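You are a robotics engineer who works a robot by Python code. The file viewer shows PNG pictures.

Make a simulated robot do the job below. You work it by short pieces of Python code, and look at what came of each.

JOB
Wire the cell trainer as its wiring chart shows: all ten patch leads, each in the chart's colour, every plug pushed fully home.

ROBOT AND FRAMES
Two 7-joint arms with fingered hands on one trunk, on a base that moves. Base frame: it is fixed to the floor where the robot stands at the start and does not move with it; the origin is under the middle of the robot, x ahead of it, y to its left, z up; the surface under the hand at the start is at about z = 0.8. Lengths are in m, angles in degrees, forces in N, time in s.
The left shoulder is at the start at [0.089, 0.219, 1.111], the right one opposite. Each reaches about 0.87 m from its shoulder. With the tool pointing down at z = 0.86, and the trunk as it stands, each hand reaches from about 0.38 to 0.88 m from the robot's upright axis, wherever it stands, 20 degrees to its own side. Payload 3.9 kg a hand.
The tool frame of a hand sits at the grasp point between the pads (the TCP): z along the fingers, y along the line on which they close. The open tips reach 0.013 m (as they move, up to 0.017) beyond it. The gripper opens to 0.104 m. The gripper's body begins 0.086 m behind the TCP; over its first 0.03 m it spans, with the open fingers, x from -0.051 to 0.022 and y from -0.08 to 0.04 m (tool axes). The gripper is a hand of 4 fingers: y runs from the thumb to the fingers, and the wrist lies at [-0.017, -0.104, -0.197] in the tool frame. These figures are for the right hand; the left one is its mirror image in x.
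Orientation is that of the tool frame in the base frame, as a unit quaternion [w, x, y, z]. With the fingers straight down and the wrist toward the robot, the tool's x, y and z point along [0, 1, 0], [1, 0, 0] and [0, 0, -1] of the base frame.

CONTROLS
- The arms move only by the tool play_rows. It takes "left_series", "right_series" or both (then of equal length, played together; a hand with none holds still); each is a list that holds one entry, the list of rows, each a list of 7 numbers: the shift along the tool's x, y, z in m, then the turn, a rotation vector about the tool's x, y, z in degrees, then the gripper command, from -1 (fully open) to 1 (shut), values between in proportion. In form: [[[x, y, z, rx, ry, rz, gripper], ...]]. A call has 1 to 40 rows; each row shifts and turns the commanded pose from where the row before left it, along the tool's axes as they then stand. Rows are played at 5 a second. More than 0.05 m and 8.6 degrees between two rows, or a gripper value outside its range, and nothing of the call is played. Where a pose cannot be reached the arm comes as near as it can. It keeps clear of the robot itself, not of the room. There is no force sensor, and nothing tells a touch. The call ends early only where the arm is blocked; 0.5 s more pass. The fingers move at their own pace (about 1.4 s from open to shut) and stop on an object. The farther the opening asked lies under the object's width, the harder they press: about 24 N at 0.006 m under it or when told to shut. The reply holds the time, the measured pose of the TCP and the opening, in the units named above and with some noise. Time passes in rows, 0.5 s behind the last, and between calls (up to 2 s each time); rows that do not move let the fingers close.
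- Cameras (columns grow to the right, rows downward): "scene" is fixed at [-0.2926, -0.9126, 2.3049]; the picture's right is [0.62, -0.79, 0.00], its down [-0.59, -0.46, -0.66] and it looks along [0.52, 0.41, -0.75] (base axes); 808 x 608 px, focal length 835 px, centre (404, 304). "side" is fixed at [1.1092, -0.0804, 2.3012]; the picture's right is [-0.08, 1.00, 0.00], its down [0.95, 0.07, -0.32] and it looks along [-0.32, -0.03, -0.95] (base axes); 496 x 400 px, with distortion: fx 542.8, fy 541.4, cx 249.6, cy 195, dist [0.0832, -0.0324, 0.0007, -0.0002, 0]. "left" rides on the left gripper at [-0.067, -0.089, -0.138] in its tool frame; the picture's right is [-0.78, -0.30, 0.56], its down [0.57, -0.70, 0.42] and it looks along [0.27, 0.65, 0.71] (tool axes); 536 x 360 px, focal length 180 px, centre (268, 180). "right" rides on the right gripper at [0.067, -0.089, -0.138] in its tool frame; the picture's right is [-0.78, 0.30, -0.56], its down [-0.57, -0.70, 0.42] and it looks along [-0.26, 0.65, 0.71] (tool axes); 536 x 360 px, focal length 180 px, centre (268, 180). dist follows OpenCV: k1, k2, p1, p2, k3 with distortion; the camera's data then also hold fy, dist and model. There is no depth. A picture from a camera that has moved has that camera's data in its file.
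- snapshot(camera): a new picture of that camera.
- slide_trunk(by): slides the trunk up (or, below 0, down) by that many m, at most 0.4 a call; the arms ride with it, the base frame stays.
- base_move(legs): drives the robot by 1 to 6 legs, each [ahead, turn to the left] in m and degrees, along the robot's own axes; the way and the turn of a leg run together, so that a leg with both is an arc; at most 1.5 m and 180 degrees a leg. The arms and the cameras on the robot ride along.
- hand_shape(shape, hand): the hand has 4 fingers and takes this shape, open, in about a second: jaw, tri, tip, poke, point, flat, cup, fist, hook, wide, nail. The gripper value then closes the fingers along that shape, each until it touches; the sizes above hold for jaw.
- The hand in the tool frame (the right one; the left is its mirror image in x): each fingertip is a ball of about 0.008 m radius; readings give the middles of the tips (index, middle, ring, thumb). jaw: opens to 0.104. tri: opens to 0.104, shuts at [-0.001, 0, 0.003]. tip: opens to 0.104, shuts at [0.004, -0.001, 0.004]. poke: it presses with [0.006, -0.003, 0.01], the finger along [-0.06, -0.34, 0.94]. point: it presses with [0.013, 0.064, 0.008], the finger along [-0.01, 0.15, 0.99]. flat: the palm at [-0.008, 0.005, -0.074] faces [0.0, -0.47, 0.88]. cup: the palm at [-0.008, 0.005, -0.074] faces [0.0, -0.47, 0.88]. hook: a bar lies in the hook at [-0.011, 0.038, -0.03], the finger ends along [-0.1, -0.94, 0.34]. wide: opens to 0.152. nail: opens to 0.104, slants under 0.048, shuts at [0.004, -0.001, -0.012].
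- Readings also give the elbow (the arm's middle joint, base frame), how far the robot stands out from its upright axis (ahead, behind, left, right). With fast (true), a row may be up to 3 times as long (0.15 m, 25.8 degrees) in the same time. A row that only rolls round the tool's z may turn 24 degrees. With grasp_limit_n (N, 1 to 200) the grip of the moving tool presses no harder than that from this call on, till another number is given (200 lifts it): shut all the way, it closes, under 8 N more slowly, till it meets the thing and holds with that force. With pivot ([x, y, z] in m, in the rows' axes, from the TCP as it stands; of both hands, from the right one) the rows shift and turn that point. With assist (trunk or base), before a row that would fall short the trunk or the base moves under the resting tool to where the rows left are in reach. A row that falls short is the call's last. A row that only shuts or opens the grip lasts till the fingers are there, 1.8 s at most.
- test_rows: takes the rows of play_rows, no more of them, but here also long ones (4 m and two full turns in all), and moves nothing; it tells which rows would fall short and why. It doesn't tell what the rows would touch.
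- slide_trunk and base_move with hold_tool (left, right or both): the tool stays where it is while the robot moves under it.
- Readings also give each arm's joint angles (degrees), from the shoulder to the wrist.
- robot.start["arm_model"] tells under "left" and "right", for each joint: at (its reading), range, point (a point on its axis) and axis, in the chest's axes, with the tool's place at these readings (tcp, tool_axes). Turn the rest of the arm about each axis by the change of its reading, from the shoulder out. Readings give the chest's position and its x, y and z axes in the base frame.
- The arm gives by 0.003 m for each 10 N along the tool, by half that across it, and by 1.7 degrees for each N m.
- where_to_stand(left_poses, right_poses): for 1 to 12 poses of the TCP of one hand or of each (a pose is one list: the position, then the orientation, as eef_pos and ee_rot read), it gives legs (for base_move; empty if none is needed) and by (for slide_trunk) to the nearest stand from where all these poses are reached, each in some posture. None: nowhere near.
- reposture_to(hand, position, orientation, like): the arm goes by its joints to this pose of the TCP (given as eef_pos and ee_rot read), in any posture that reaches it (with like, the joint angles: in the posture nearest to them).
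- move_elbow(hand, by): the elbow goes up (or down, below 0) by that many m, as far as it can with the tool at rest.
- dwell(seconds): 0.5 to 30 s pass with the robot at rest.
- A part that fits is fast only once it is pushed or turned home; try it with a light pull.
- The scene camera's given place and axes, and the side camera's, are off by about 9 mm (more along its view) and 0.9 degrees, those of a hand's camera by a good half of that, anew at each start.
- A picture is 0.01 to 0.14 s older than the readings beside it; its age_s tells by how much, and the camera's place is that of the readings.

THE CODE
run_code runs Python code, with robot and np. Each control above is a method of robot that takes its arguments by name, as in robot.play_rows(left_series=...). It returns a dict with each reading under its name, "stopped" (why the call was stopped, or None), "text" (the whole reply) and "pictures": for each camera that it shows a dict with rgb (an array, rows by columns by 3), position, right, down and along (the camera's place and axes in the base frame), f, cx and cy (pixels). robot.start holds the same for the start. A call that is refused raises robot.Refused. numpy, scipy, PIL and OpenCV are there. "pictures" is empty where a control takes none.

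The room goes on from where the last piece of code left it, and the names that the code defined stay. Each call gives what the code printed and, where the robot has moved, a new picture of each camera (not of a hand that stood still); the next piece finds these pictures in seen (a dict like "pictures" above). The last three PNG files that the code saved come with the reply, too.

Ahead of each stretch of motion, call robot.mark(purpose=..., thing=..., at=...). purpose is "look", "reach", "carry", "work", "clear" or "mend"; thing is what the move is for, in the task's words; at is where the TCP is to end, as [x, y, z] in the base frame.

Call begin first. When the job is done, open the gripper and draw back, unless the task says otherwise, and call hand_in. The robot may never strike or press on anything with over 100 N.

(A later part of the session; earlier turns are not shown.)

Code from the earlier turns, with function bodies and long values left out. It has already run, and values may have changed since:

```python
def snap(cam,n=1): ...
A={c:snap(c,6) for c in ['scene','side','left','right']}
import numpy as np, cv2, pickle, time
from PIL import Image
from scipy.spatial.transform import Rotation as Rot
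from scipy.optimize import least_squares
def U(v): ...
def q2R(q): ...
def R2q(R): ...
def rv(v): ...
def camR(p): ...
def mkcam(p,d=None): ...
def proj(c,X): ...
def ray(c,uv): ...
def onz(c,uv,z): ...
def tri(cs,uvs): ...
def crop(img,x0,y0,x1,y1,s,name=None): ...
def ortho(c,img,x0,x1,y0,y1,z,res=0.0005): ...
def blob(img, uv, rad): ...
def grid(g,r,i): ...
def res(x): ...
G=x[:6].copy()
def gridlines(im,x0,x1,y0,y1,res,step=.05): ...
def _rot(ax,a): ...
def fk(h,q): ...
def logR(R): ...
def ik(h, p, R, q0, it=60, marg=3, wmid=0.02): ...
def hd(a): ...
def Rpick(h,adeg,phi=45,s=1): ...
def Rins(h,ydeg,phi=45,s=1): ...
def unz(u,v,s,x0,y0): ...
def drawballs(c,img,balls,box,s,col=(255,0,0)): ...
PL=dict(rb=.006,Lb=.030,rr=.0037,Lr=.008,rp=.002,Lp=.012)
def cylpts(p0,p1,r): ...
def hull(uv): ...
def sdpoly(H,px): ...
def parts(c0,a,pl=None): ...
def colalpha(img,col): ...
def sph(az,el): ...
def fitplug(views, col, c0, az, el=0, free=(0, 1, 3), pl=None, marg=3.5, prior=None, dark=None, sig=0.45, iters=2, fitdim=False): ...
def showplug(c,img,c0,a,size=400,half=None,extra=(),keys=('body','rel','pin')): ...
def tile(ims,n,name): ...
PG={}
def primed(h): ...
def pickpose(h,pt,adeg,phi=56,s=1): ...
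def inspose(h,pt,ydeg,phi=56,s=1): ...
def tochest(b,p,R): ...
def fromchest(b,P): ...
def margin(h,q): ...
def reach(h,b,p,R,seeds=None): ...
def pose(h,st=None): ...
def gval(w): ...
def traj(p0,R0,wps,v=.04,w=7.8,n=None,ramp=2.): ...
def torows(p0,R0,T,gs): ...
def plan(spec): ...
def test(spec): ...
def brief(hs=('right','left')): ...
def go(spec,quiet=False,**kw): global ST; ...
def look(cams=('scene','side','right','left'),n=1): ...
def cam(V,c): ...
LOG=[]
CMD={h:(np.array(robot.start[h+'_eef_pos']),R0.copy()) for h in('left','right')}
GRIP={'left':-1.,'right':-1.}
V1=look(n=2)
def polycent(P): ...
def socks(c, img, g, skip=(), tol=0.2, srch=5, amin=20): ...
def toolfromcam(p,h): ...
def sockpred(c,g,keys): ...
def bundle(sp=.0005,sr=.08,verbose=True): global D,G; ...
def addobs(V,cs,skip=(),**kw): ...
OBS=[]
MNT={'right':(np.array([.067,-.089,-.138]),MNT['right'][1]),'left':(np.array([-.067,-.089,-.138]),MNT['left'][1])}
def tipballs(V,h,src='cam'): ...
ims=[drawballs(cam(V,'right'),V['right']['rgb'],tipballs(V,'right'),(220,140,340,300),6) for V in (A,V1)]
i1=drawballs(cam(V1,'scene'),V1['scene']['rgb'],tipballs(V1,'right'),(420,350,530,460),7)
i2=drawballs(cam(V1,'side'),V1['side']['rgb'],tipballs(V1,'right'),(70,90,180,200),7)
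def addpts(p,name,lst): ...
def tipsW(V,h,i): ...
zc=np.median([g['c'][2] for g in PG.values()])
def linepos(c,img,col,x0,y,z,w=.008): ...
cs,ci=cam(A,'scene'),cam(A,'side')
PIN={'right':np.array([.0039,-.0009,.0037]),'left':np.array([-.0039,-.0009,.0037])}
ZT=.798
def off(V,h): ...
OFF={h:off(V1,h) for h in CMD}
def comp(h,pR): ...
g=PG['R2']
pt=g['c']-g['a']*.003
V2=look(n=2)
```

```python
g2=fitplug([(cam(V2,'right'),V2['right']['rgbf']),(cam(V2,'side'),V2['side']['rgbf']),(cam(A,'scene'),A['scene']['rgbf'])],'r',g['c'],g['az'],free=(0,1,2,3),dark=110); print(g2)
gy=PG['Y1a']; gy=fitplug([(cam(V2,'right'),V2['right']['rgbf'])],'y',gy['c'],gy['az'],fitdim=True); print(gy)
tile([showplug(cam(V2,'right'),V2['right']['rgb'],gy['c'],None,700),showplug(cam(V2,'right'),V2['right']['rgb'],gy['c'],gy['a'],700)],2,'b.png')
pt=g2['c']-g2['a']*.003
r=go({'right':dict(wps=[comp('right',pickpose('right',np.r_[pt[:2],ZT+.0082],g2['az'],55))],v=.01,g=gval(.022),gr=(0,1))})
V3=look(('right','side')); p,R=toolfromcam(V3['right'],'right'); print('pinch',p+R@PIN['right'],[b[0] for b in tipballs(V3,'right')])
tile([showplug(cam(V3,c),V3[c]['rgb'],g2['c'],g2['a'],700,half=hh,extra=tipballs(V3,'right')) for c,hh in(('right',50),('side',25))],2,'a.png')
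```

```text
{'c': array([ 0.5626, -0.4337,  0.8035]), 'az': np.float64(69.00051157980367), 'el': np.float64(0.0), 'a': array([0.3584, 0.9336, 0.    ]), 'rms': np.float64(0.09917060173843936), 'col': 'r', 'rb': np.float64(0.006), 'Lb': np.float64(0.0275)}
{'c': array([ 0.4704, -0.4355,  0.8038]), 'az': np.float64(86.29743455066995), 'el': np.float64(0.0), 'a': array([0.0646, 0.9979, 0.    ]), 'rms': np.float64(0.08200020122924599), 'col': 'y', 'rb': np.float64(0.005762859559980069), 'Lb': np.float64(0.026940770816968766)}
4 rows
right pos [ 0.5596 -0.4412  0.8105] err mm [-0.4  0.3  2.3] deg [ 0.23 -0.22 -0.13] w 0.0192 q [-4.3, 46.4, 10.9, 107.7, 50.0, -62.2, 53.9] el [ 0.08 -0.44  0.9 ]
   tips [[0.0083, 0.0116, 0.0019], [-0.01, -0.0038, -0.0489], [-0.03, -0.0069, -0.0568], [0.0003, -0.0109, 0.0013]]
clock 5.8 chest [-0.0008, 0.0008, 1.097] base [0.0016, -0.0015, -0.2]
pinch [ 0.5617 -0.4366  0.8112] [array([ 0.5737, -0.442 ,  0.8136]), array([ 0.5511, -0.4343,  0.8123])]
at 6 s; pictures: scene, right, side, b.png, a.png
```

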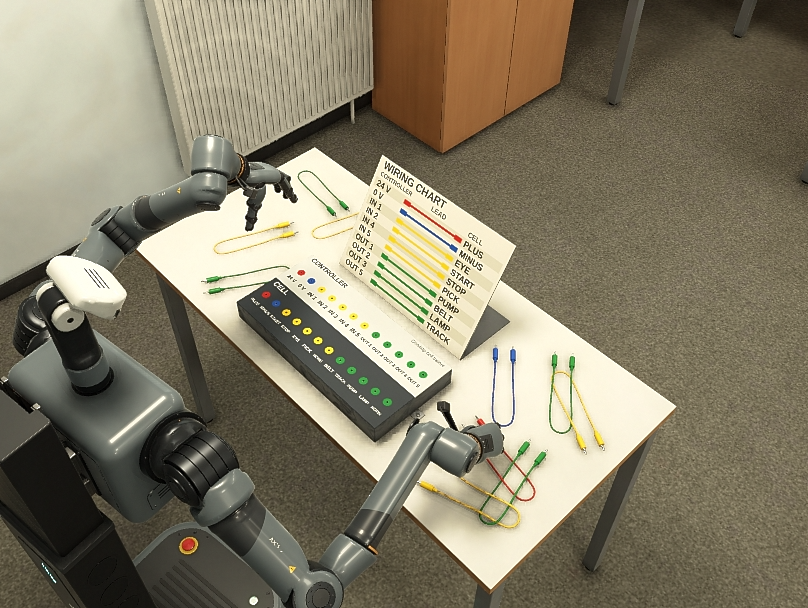

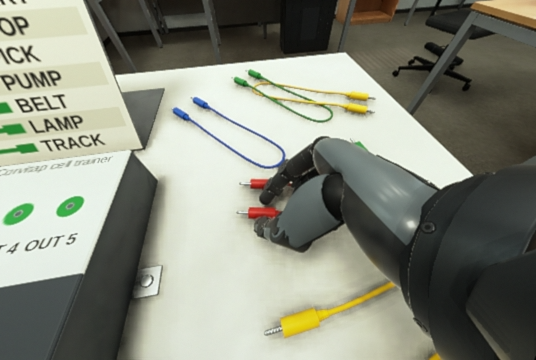

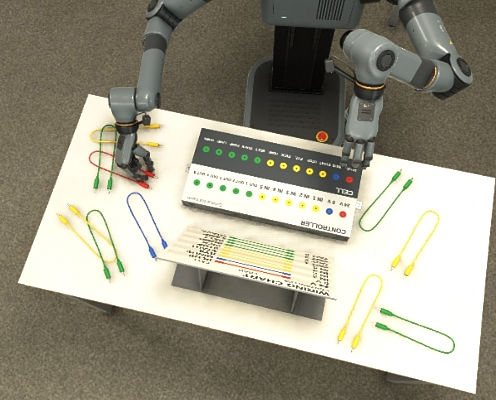

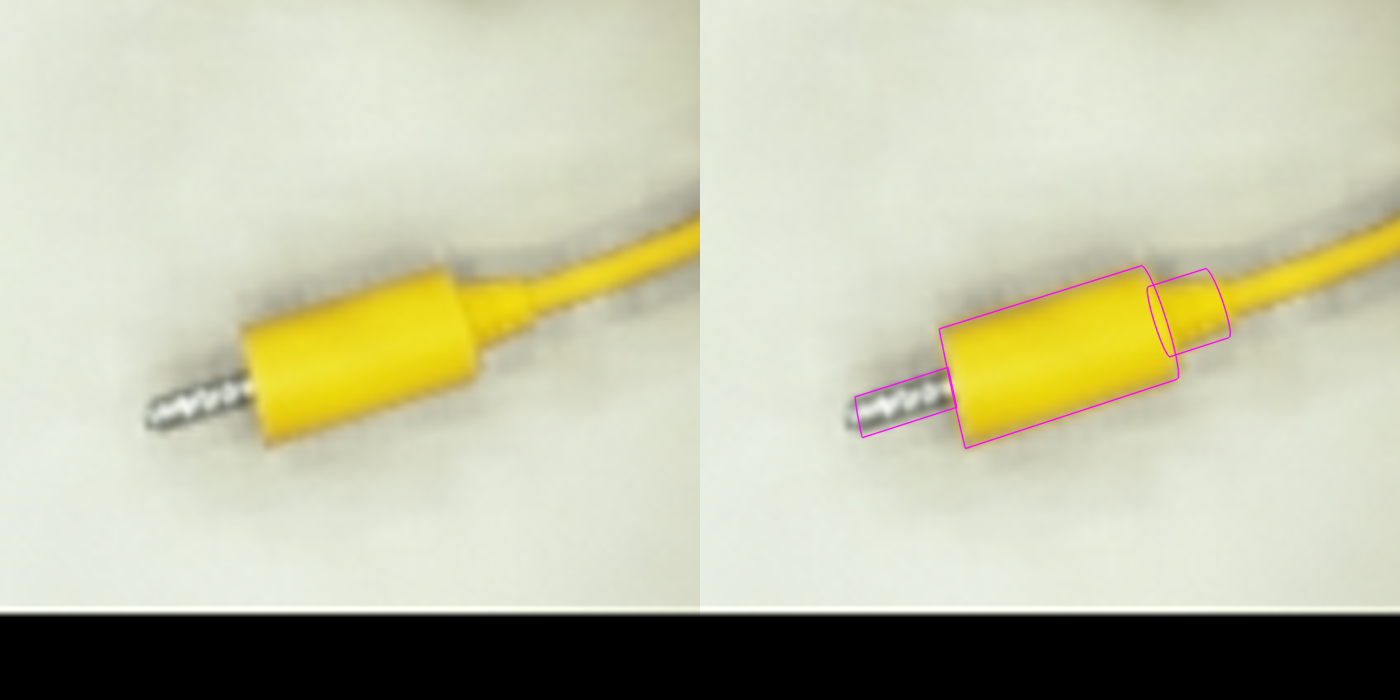

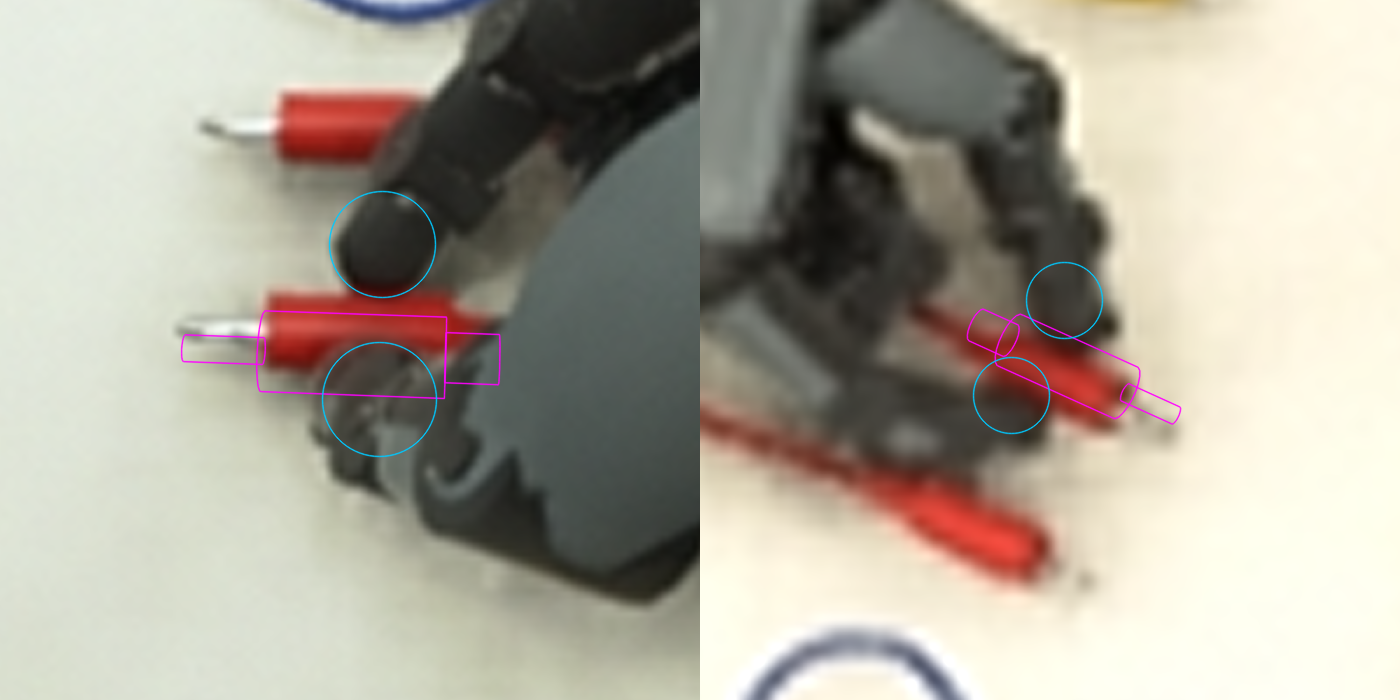

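```python
print(LOG[-1]['text'])
ST=robot.dwell(seconds=.5); brief(['right'])
V4=look(('right','side','scene')); p,R=toolfromcam(V4['right'],'right'); print('pinch',p+R@PIN['right'],[b[0] for b in tipballs(V4,'right')], (p-CMD['right'][0])*1e3)
for V in (V3,V4):
    gy2=fitplug([(cam(V,'right'),V['right']['rgbf'])],'y',gy['c'],gy['az']); print(gy2['c']-gy['c'])
    addobs(V,['right'],tol=.3,srch=4)
tile([showplug(cam(V4,c),V4[c]['rgb'],g2['c'],g2['a'],700,half=hh,extra=tipballs(V4,'right')) for c,hh in(('right',50),('side',25))],2,'a.png')
```

```text
clock: 5.8
left_eef_pos: [0.5647, 0.0969, 1.1343]
left_ee_rot: [-0.001, 0.707, 0.707, 0.0]
left_width: 0.1037
left_shape: jaw
left_fingertips: [[-0.0118, 0.0594, 0.0031], [0.0106, 0.0603, 0.0035], [0.0351, 0.0598, 0.0002], [-0.0004, -0.0598, 0.0007]]
left_joint angles: [71.6, 42.4, -28.7, 112.2, 55.6, -115.2, 59.5]
left_elbow: [0.3552, 0.3411, 1.0859]
right_eef_pos: [0.5596, -0.4412, 0.8105]
right_ee_rot: [-0.189, 0.855, 0.418, 0.24]
right_width: 0.0192
right_shape: tip
right_fingertips: [[0.0083, 0.0116, 0.0019], [-0.01, -0.0038, -0.0489], [-0.03, -0.0069, -0.0568], [0.0003, -0.0109, 0.0013]]
right_joint angles: [-4.3, 46.4, 10.9, 107.7, 50.0, -62.2, 53.9]
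right_elbow: [0.0791, -0.4381, 0.9008]
right joints allow a turn about the tool's z of: [140.0, -130.0]
trunk travel left (down, up): [-0.55, 0.39]
robot x, y, heading: [0.0016, -0.0015, -0.2]
stands out: [0.642, 0.235, 0.418, 0.536]
chest position: [-0.0008, 0.0008, 1.097]
chest axes: [[1.0, -0.0001, 0.0005], [0.0001, 1.0, -0.0004], [-0.0005, 0.0004, 1.0]]
right pos [ 0.5598 -0.4412  0.8108] err mm [-0.2  0.3  2.6] deg [ 0.23 -0.22 -0.13] w 0.0238 q [-4.4, 46.5, 11.0, 107.7, 50.0, -62.2, 53.9] el [ 0.08 -0.44  0.9 ]
   tips [[0.0085, 0.0179, 0.0043], [-0.0104, -0.0029, -0.0459], [-0.0302, -0.0069, -0.0532], [-0.0001, -0.0244, 0.0034]]
clock 6.7 chest [-0.0007, 0.0008, 1.097] base [0.0016, -0.0015, -0.2]
pinch [ 0.5621 -0.4365  0.8111] [array([ 0.5799, -0.4442,  0.8109]), array([ 0.541 , -0.4255,  0.8119])] [-0.1165  0.1223  3.5754]
[-0.0008 -0.0004  0.    ]
right 2 area 0.92 off [ 2.02 -0.01]
[-0.0003 -0.0003  0.    ]
right 2 area 0.9 off [ 0.91 -0.47]
at 7 s; pictures: scene, right, side, a.png
```

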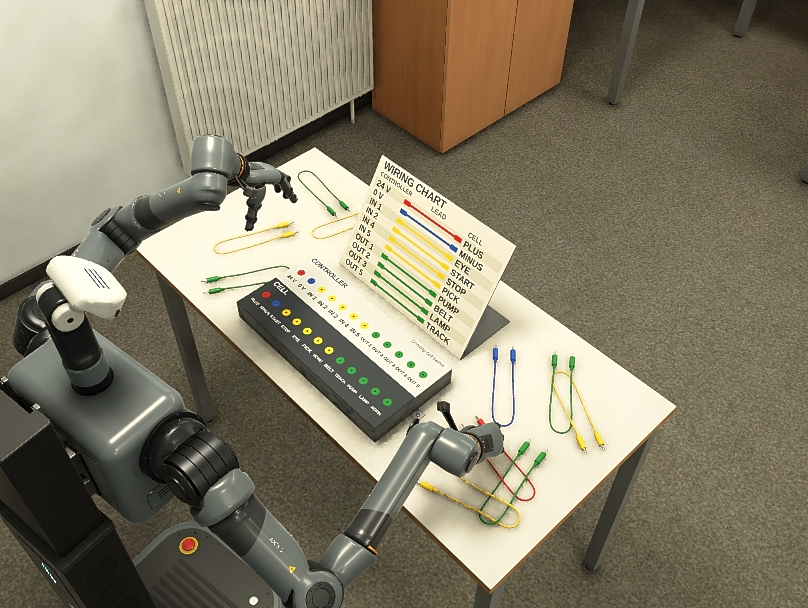

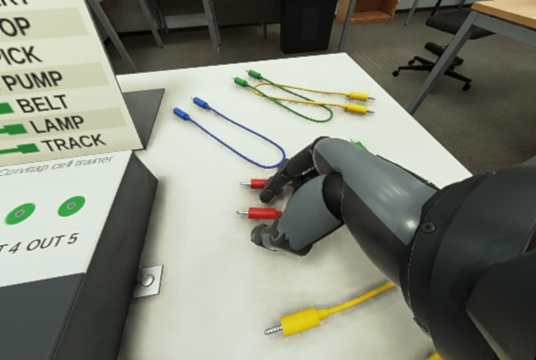

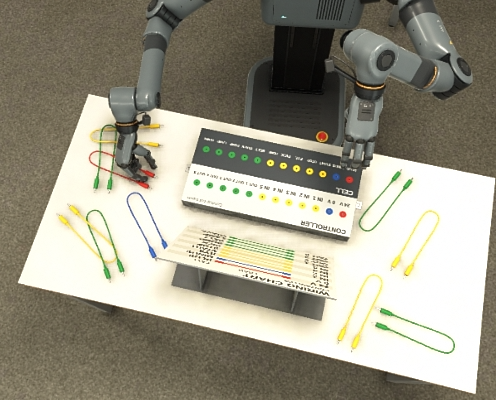

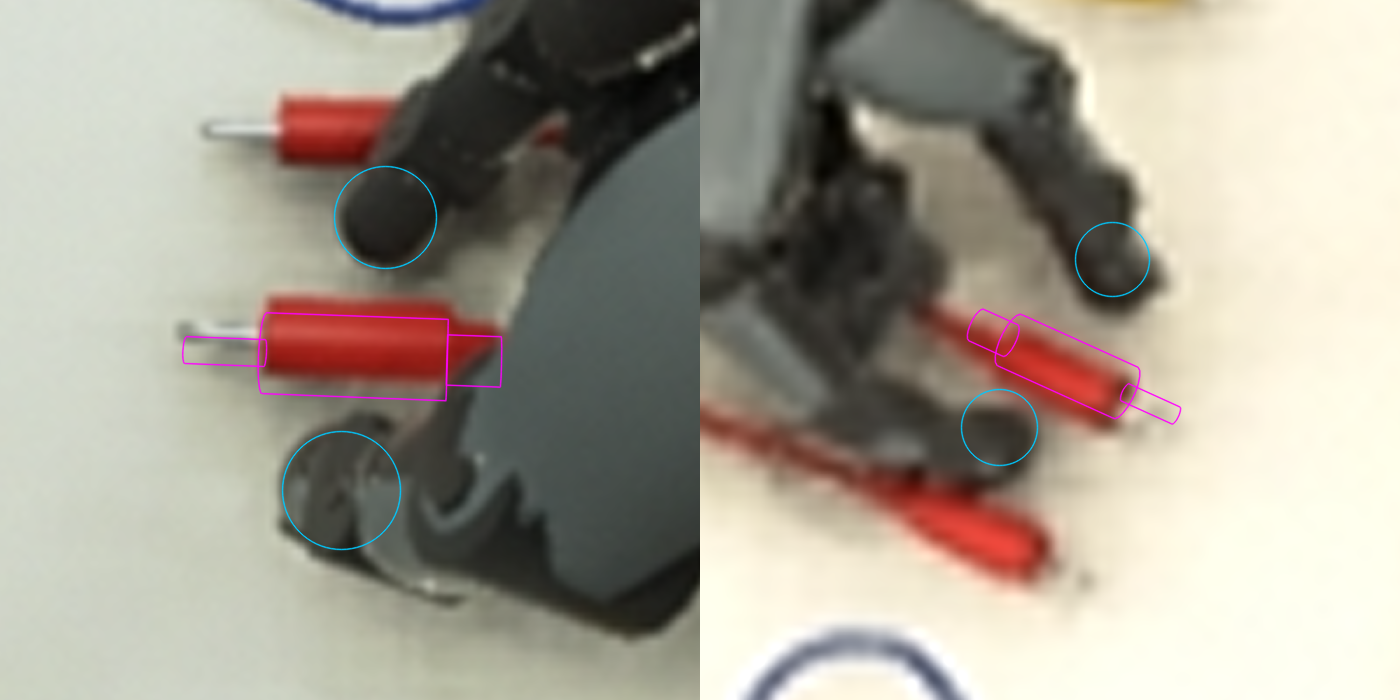

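```python
PL.update(rb=.0059,Lb=.0272,rr=.003,Lr=.008,Lp=.0135)
g3=fitplug([(cam(V4,'right'),V4['right']['rgbf']),(cam(V4,'side'),V4['side']['rgbf'])],'r',g2['c']+[.002,-.001,0],g2['az'],free=(0,1,2,3),dark=110); print(g3)
g3=fitplug([(cam(V4,'right'),V4['right']['rgbf'])],'r',np.r_[g3['c'][:2],.8037],g2['az'],dark=110); print(g3)
print([l['chest axes'] for l in LOG])
pt=g3['c']-g3['a']*.003
OFF['right']=(np.array([-.0004,.0003,0]),np.eye(3))
r=go({'right':dict(wps=[comp('right',pickpose('right',np.r_[pt[:2],ZT+.0085],g3['az'],61))],n=2)})
print(ST['chest axes'])
V5=look(('right','side')); p,R=toolfromcam(V5['right'],'right'); print('pinch',p+R@PIN['right'],[b[0] for b in tipballs(V5,'right')], (p-CMD['right'][0])*1e3)
tile([showplug(cam(V5,c),V5[c]['rgb'],g3['c'],g3['a'],700,half=hh,extra=tipballs(V5,'right')) for c,hh in(('right',50),('side',25))],2,'a.png')
```

```text
{'c': array([ 0.5646, -0.4348,  0.8049]), 'az': np.float64(68.16353310466434), 'el': np.float64(0.0), 'a': array([0.372 , 0.9282, 0.    ]), 'rms': np.float64(0.1062538302235097), 'col': 'r', 'rb': np.float64(0.0059), 'Lb': np.float64(0.0272)}
{'c': array([ 0.5652, -0.4348,  0.8037]), 'az': np.float64(68.11765766739973), 'el': np.float64(0.0), 'a': array([0.3727, 0.928 , 0.    ]), 'rms': np.float64(0.07889898983211797), 'col': 'r', 'rb': np.float64(0.0059), 'Lb': np.float64(0.0272)}
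[[[1.0, 0.0, -0.0002], [0.0, 1.0, 0.0], [0.0002, 0.0, 1.0]], [[1.0, 0.0, 0.0], [0.0, 1.0, 0.0], [0.0, 0.0, 1.0]], [[1.0, -0.0001, 0.0005], [0.0001, 1.0, -0.0004], [-0.0005, 0.0004, 1.0]]]
2 rows
right pos [ 0.5632 -0.4425  0.8113] err mm [1.1 0.2 3.5] deg [-0.22 -0.4   0.06] w 0.0213 q [-3.0, 48.0, 7.8, 108.9, 43.1, -64.5, 57.0] el [ 0.08 -0.44  0.91]
   tips [[0.0085, 0.0179, 0.0043], [-0.0104, -0.0029, -0.0459], [-0.0302, -0.0069, -0.0532], [0.0014, -0.0179, 0.0015]]
clock 7.6 chest [-0.0004, 0.0005, 1.097] base [0.0016, -0.0015, -0.2]
[[1.0, 0.0, 0.0001], [0.0, 1.0, -0.0001], [-0.0001, 0.0001, 1.0]]
pinch [ 0.5651 -0.439   0.8103] [array([ 0.5828, -0.447 ,  0.8103]), array([ 0.5497, -0.4314,  0.8125])] [ 0.6867 -1.1056  3.7957]
at 8 s; pictures: scene, right, side, a.png
```

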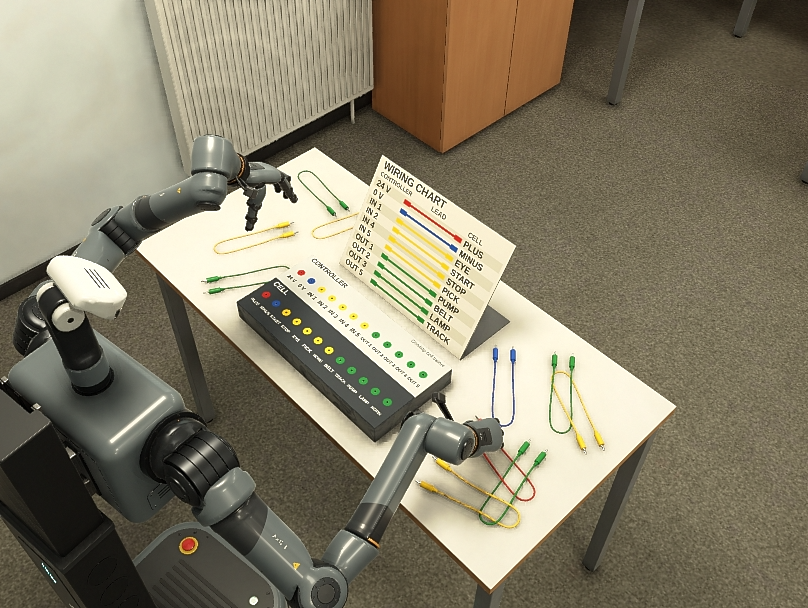

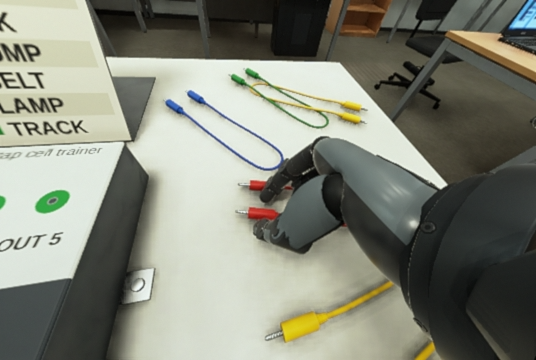

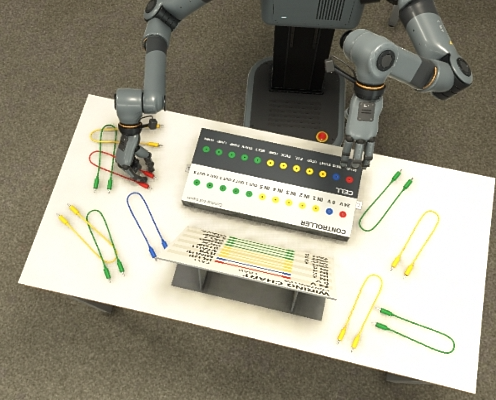

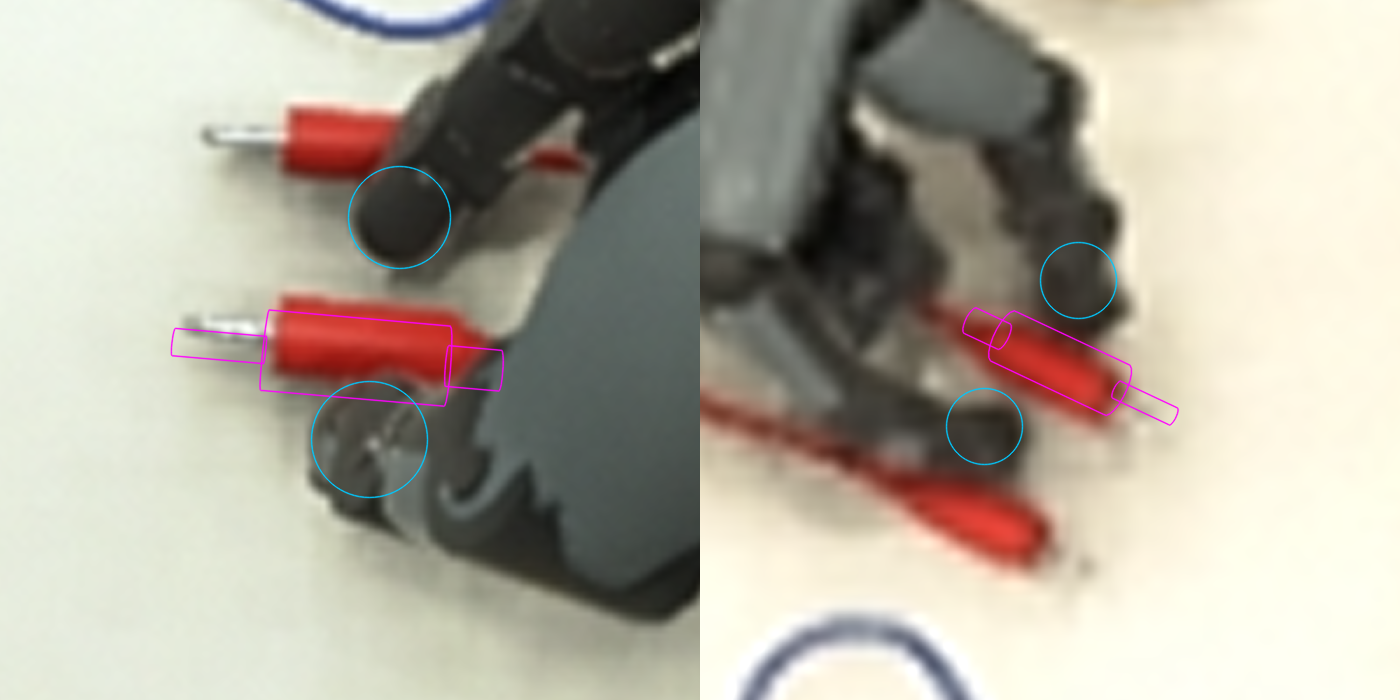

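```python
def plugpts(V,c,keys):
    cm=cam(V,c); out=[]
    for k in keys:
        g=PG[k]; uv=proj(cm,g['c'])
        if not(8<uv[0]<528 and 8<uv[1]<352): continue
        f=fitplug([(cm,V[c]['rgbf'])],g['col'],g['c'],g['az'],free=(0,1),marg=3,dark=90)
        out.append((g['c'],proj(cm,f['c']),k,f['rms']))
    return out
for k in PG: PG[k]['c'][2]=.8038 if k in('Y4a','Y4b') else PG[k]['c'][2]
def pnp(V,c,keys,pri=.01):
    pts=plugpts(V,c,keys); ob=socks(cam(V,c),V[c]['rgbf'],G,tol=.3,srch=4); c0=cam(V,c)
    def mk(x):
        cc=dict(c0); cc['t']=c0['t']+x[:3]; cc['R']=Rot.from_rotvec(x[3:]).as_matrix()@c0['R']; return cc
    def f(x):
        cc=mk(x); o=[(proj(cc,X)-uv)/.25 for X,uv,k,e in pts]
        if ob: o.append(((sockpred(cc,G,list(ob))-np.array([v[0] for v in ob.values()]))/.15).ravel())
        return np.concatenate(o+[x[:3]/pri,x[3:]/.02])
    s=least_squares(f,np.zeros(6),x_scale=.001,loss='soft_l1'); sd=np.sqrt(np.diag(np.linalg.inv(s.jac.T@s.jac)))
    p,R=toolfromcam(V[c],c); P_=p+R@PIN[c]; cc=mk(s.x); Pn=cc['t']+cc['R']@c0['R'].T@(P_-c0['t'])
    print('dt',(s.x[:3]*1e3).round(2),'dr',np.degrees(s.x[3:]).round(2),'sd',(sd[:3]*1e3).round(2),'rms',np.sqrt(np.mean(s.fun**2)).round(2),'pinch',Pn,'n',len(pts),len(ob))
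    return cc
for V,ks in((V1,['Y1a','B1','B2','G2a','G2b']),)+tuple((V,['Y1a','B1','B2','G2a','G2b','Y2a','Y2b']) for V in(V2,V3,V4,V5)): pnp(V,'right',ks)
tile([showplug(cam(V,'side'),V['side']['rgb'],g3['c'],None,500,half=25,extra=tipballs(V,'right')) for V in(V2,V4,V5)],3,'a.png')
im=crop(V5['right']['rgb'],220,160,320,270,10); Image.fromarray((np.clip((im/255.)**.55,0,1)*255).astype(np.uint8)).save('b.png')
```

```text
dt [-0.12  0.04 -0.14] dr [0.01 0.   0.06] sd [0.59 0.39 0.5 ] rms 0.4 pinch [ 0.56   -0.4336  0.9299] n 5 6
dt [ 0.22 -0.68  0.28] dr [ 0.17 -0.15  0.08] sd [0.37 0.4  0.35] rms 0.82 pinch [ 0.5625 -0.438   0.8269] n 7 2
dt [ 1.1  -0.18 -1.75] dr [ 0.06 -0.05  0.13] sd [0.34 0.33 0.33] rms 0.98 pinch [ 0.563  -0.4364  0.8095] n 7 2
dt [ 0.46 -0.56 -1.05] dr [ 0.15 -0.14  0.06] sd [0.34 0.33 0.33] rms 0.82 pinch [ 0.563  -0.4365  0.8102] n 7 2
dt [ 0.73  1.24 -0.36] dr [ 0.13 -0.1   0.01] sd [0.38 0.47 0.29] rms 0.98 pinch [ 0.5662 -0.4374  0.81  ] n 7 1
at 8 s; pictures: a.png, b.png
```

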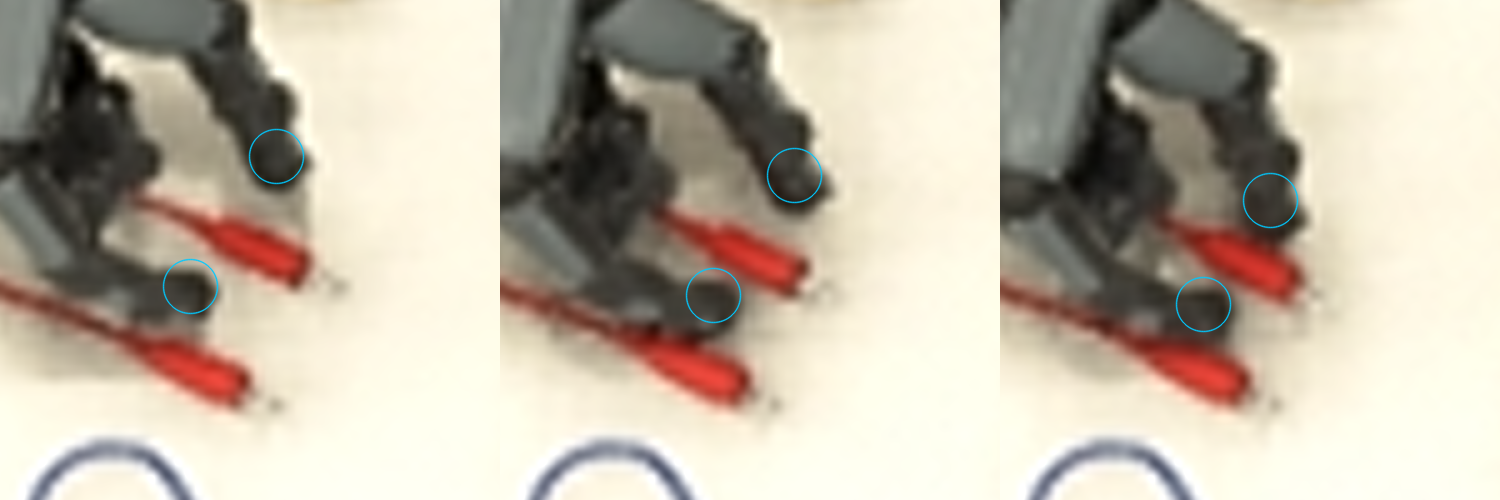

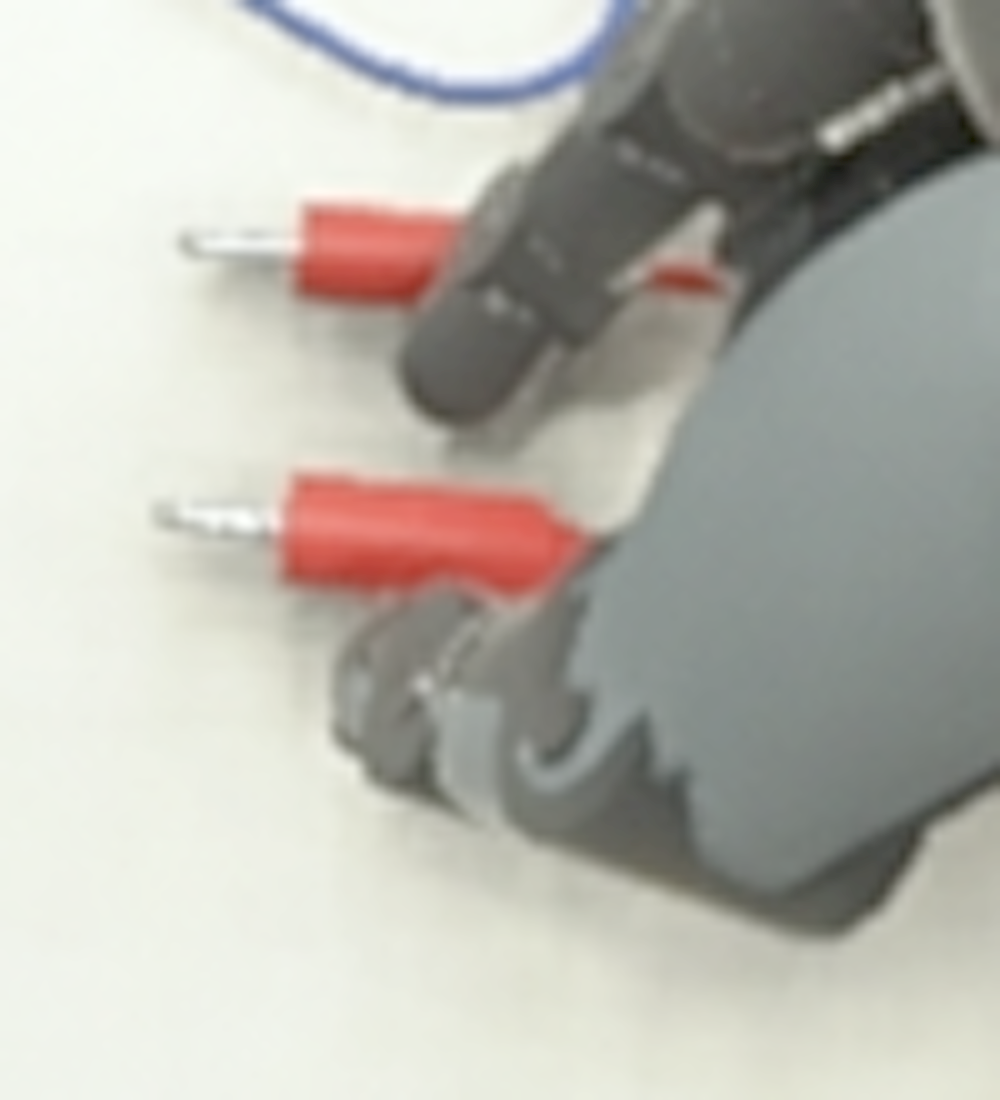

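```python
def grip(h,g,limit=None,quiet=False):
    global ST
    kw={} if limit is None else dict(grasp_limit_n=limit)
    hs=[h] if isinstance(h,str) else h
    ST=robot.play_rows(**{k+'_series':[[[0,0,0,0,0,0,float(g)]]] for k in hs},**kw)
    for k in hs: GRIP[k]=g
    LOG.append({k:v for k,v in ST.items() if k!='pictures'})
    if ST['stopped']: print('STOPPED',ST['stopped'])
    if not quiet: brief(hs)
grip('right',1,10); print(ST['chest axes'])
V6=look(('right','side')); p,R=toolfromcam(V6['right'],'right'); print('pinch',p+R@PIN['right'],[b[0] for b in tipballs(V6,'right')], (p-CMD['right'][0])*1e3)
tile([showplug(cam(V6,c),V6[c]['rgb'],g3['c'],None,700,half=hh,extra=tipballs(V6,'right')) for c,hh in(('right',50),('side',25))],2,'a.png')
```

```text
right pos [ 0.5614 -0.4409  0.8113] err mm [-0.7  1.8  3.5] deg [-0.02 -0.3   0.11] w 0.0059 q [-3.1, 48.0, 7.8, 109.0, 43.3, -64.7, 57.0] el [ 0.08 -0.44  0.91]
   tips [[0.0083, 0.0108, 0.005], [-0.0104, -0.0029, -0.0459], [-0.0302, -0.0069, -0.0532], [0.0005, -0.017, 0.004]]
clock 8.3 chest [-0.0007, 0.0008, 1.097] base [0.0016, -0.0015, -0.2]
[[1.0, -0.0002, 0.0012], [0.0002, 1.0, -0.0008], [-0.0012, 0.0008, 1.0]]
pinch [ 0.5642 -0.4369  0.812 ] [array([ 0.5763, -0.4404,  0.8119]), array([ 0.5496, -0.4295,  0.8116])] [-0.2519  0.9603  5.5211]
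at 8 s; pictures: scene, right, side, a.png
```

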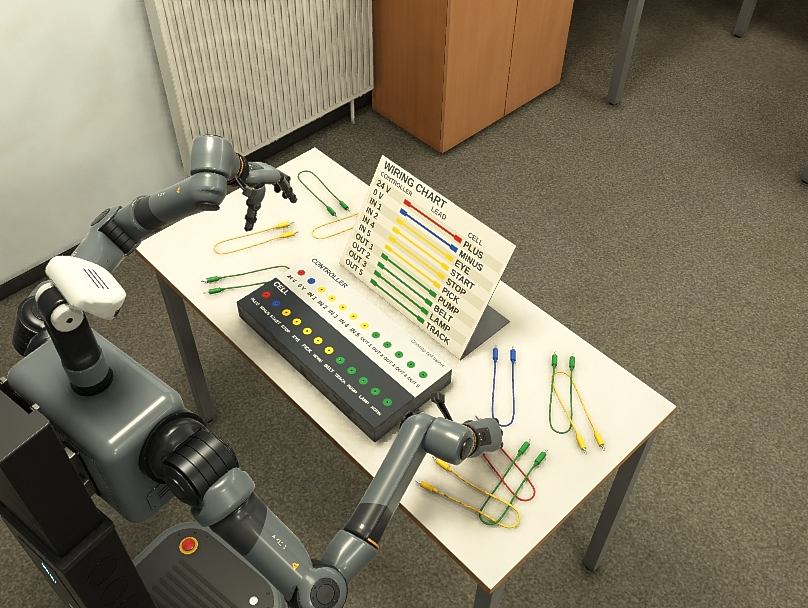

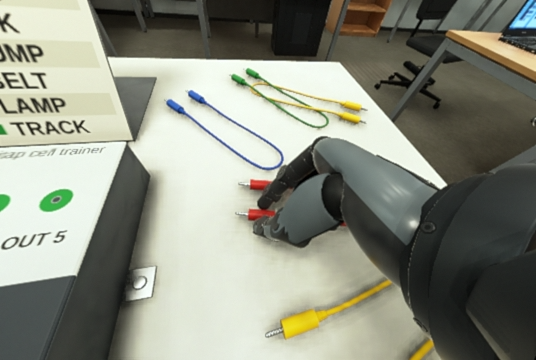

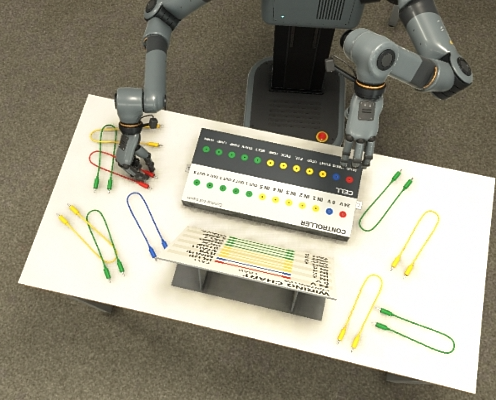

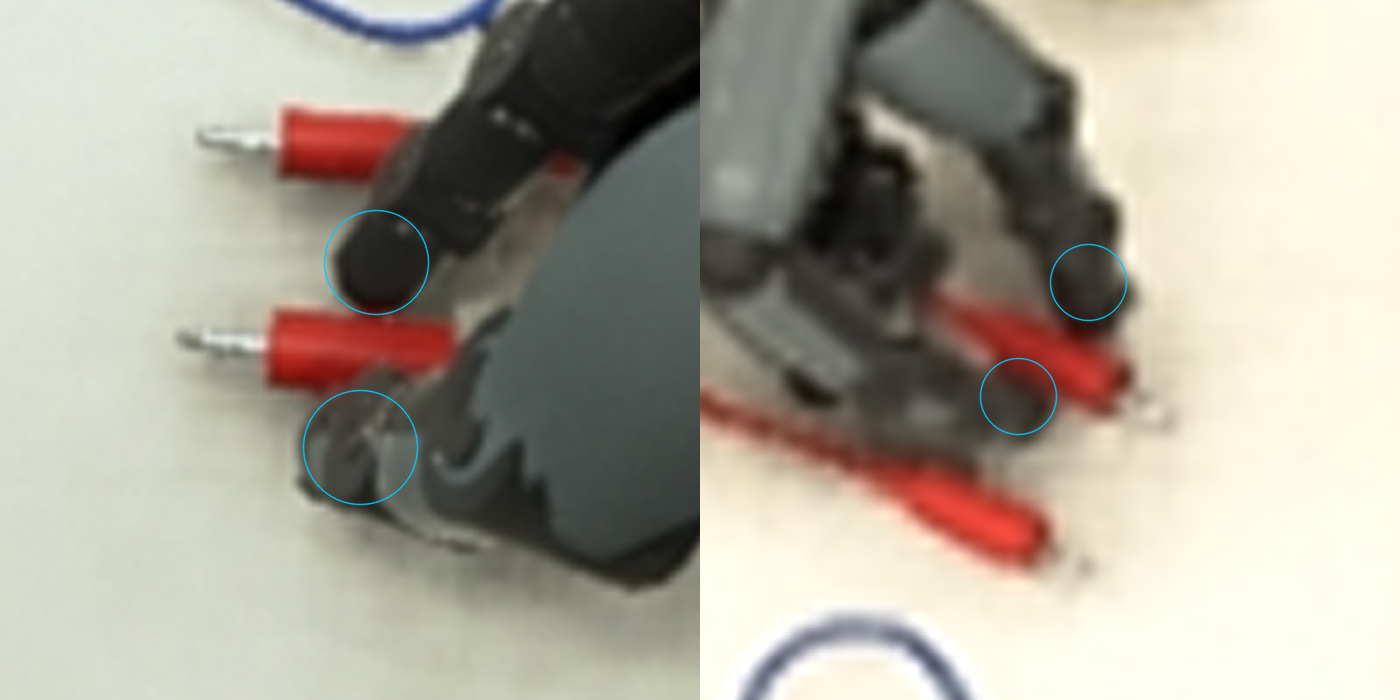

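```python
def shift(h,d,R=None): return (CMD[h][0]+np.array(d,float),CMD[h][1] if R is None else R)
robot.mark(purpose='carry',thing='red patch lead',at=[.56,-.44,.84])
T=[shift('right',[0,0,z]) for z in(.002,.0035,.0045,.005,.005,.007,.012,.02,.03)]
r=go({'right':dict(T=T)}); print(ST['chest axes'])
V7=look(('right','side')); p,R=toolfromcam(V7['right'],'right'); print('pinch',p+R@PIN['right'],[b[0] for b in tipballs(V7,'right')], (p-CMD['right'][0])*1e3)
tile([showplug(cam(V7,c),V7[c]['rgb'],p+R@PIN['right'],None,700,half=hh,extra=tipballs(V7,'right')) for c,hh in(('right',50),('side',25))],2,'a.png')
```

```text
9 rows
right pos [ 0.5619 -0.4429  0.8402] err mm [-0.2 -0.2  2.4] deg [-0.26 -0.3   0.08] w 0.001 q [-2.2, 49.7, 9.8, 111.0, 44.9, -68.2, 58.0] el [ 0.09 -0.45  0.91]
   tips [[0.0069, 0.0068, 0.0052], [-0.0108, -0.0029, -0.0536], [-0.0298, -0.0048, -0.0602], [0.0009, -0.0131, 0.0032]]
clock 10.7 chest [0.0003, 0.0005, 1.0973] base [0.0016, -0.0015, -0.2]
[[1.0, -0.0001, -0.0001], [0.0001, 1.0, 0.0001], [0.0001, -0.0001, 1.0]]
pinch [ 0.5631 -0.4369  0.8386] [array([ 0.5712, -0.4388,  0.8381]), array([ 0.5516, -0.4318,  0.8388])] [-1.393   1.0534  2.1649]
at 11 s; pictures: scene, right, side, a.png
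```

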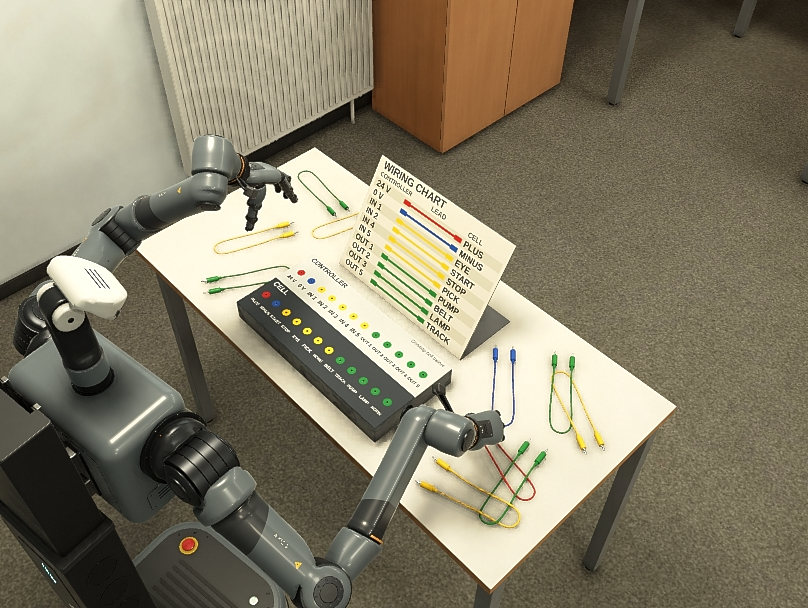

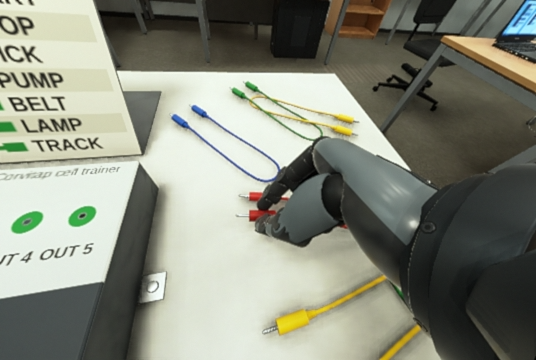

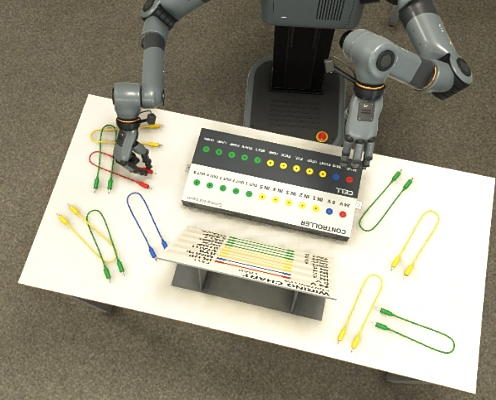

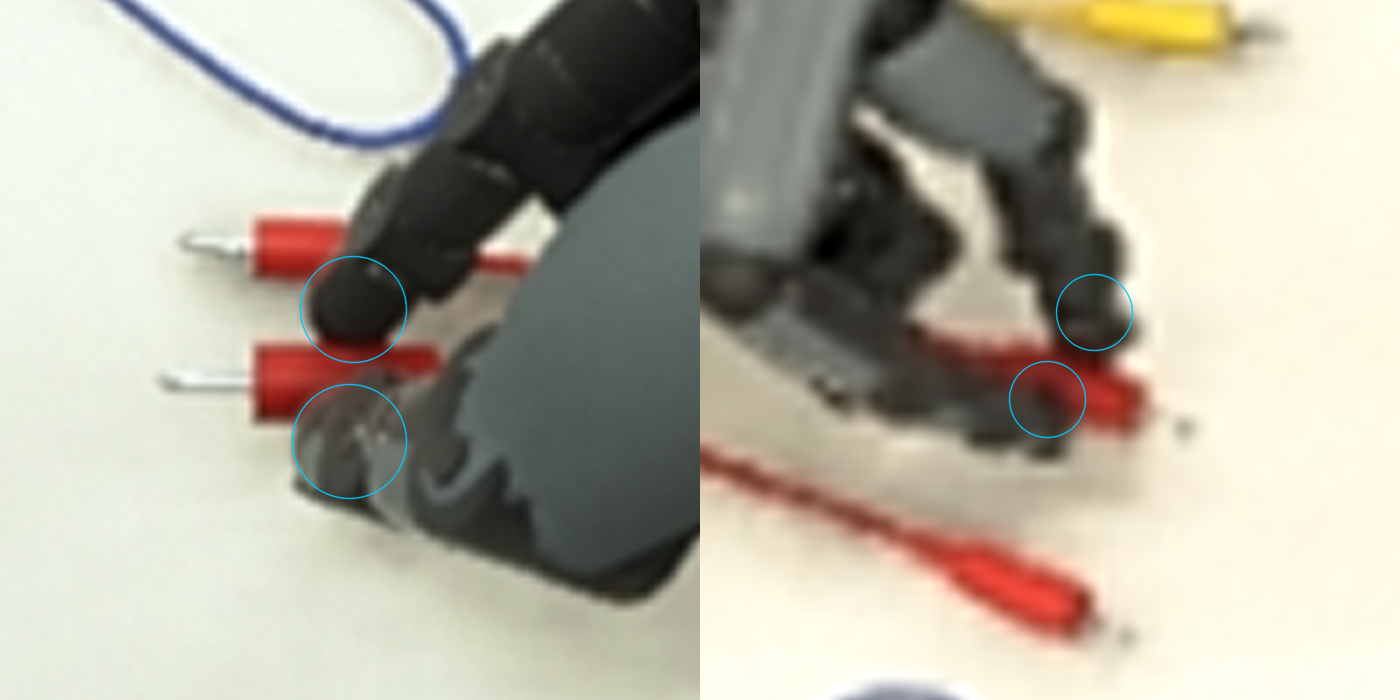

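```python
V7=look(('right','side','scene'),3)
cc=pnp(V7,'right',['Y1a','B1','B2','G2a','G2b','Y2a','Y2b'])
P_=p+R@PIN['right']
f=fitplug([(cam(V7,'right'),V7['right']['rgbf']),(cam(V7,'side'),V7['side']['rgbf'])],'r',P_+[0,.003,-.006],78,0,free=(0,1,2,3,4),dark=100); print(f)
def inhand(f,V,h):
    p,R=toolfromcam(V[h],h); c_=R.T@(f['c']-p); a_=R.T@f['a']; t=np.array(V[h]['st'][h+'_fingertips'])[[0,3]]
    print('in tool: c',c_*1e3,'a',a_,'phi',np.degrees(np.arccos(a_[2])).round(1))
    for tt in t:
        d=tt-c_; print('  tip along',(d@a_*1e3).round(1),'dist',(np.linalg.norm(d-(d@a_)*a_)*1e3).round(1))
    d=t.mean(0)-c_; print('  mid off',((d-(d@a_)*a_)*1e3).round(1))
    return c_,a_
inhand(f,V7,'right')
ims=[showplug(cam(V7,c),V7[c]['rgb'],f['c'],f['a'],700,half=hh,extra=tipballs(V7,'right')) for c,hh in(('right',30),('side',15))]
tile([(np.clip((im/255.)**.6,0,1)*255).astype(np.uint8) for im in ims],2,'a.png')
```

```text
dt [ 1.23 -0.68 -0.86] dr [ 0.06 -0.15 -0.01] sd [0.42 0.54 0.37] rms 0.85 pinch [ 0.5647 -0.4374  0.8379] n 7 2
{'c': array([ 0.5642, -0.4354,  0.8299]), 'az': np.float64(71.49913799395), 'el': np.float64(-1.647856877298472), 'a': array([ 0.3172,  0.9479, -0.0288]), 'rms': np.float64(0.1403442718223894), 'col': 'r', 'rb': np.float64(0.0059), 'Lb': np.float64(0.0272)}
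in tool: c [ 1.3563 -0.1024 12.1916] a [ 0.8049 -0.3157  0.5025] phi 59.8
  tip along -1.2 dist 11.2
  tip along -0.8 dist 15.8
  mid off [ 3.4 -3.4 -7.5]
at 11 s; pictures: a.png
```

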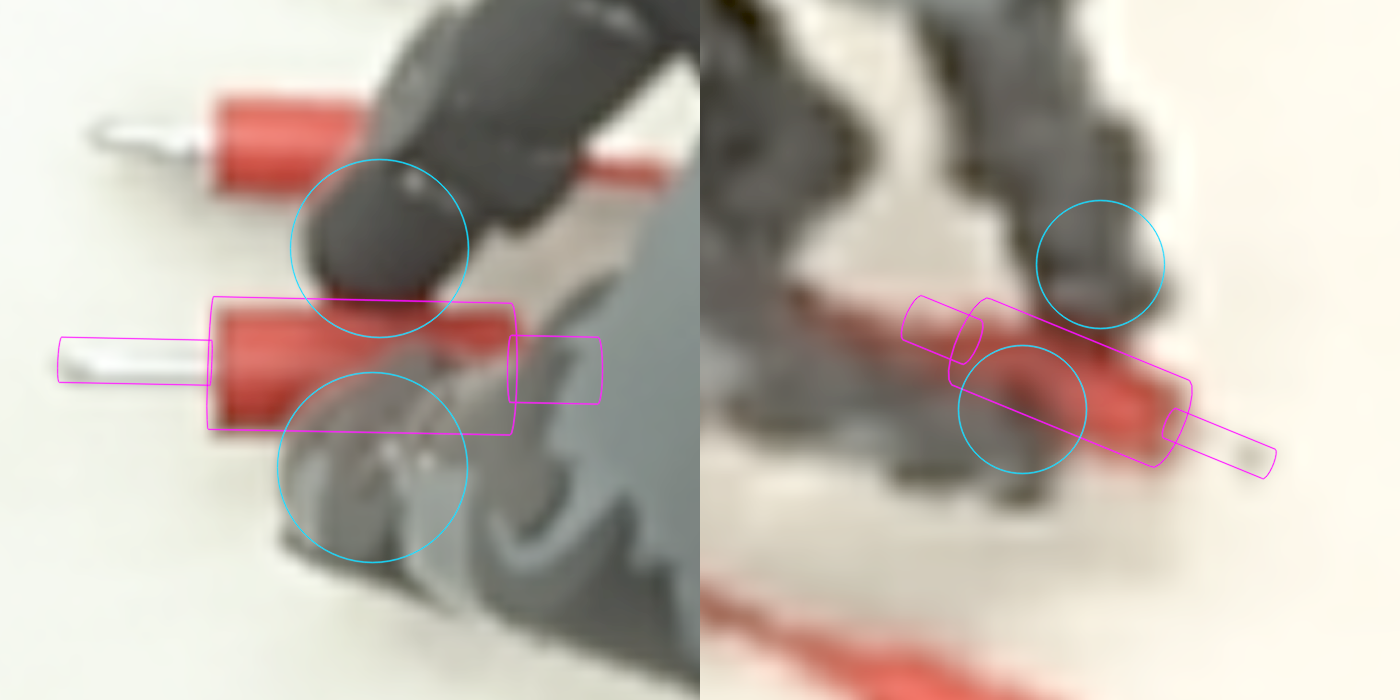

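```python
robot.mark(purpose='carry',thing='red patch lead',at=[.55,-.5,1.3])
R_=CMD['right'][1]
sp={'right':dict(wps=[(np.array([.556,-.49,.93]),R_),(np.array([.55,-.52,1.10]),R_)],v=.025)}
r=go(sp)
V8=look(('right','side','scene'))
crop(V8['scene']['rgb'],400,280,630,550,4.5,'a.png'); crop(V8['side']['rgb'],40,60,200,240,6,'b.png')
```

```text
13 rows
right pos [ 0.5519 -0.5194  1.1016] err mm [1.9 0.6 1.6] deg [-0.28 -0.03  0.09] w 0.0002 q [20.5, 73.2, 22.4, 97.3, 70.4, -92.3, 53.3] el [ 0.15 -0.5   1.04]
   tips [[0.0071, 0.0024, 0.0026], [-0.0104, -0.0023, -0.0556], [-0.0303, -0.003, -0.0643], [-0.002, -0.007, 0.0025]]
clock 13.8 chest [0.0004, 0.0004, 1.0969] base [0.0016, -0.0015, -0.2]
at 14 s; pictures: scene, right, side, a.png, b.png
```

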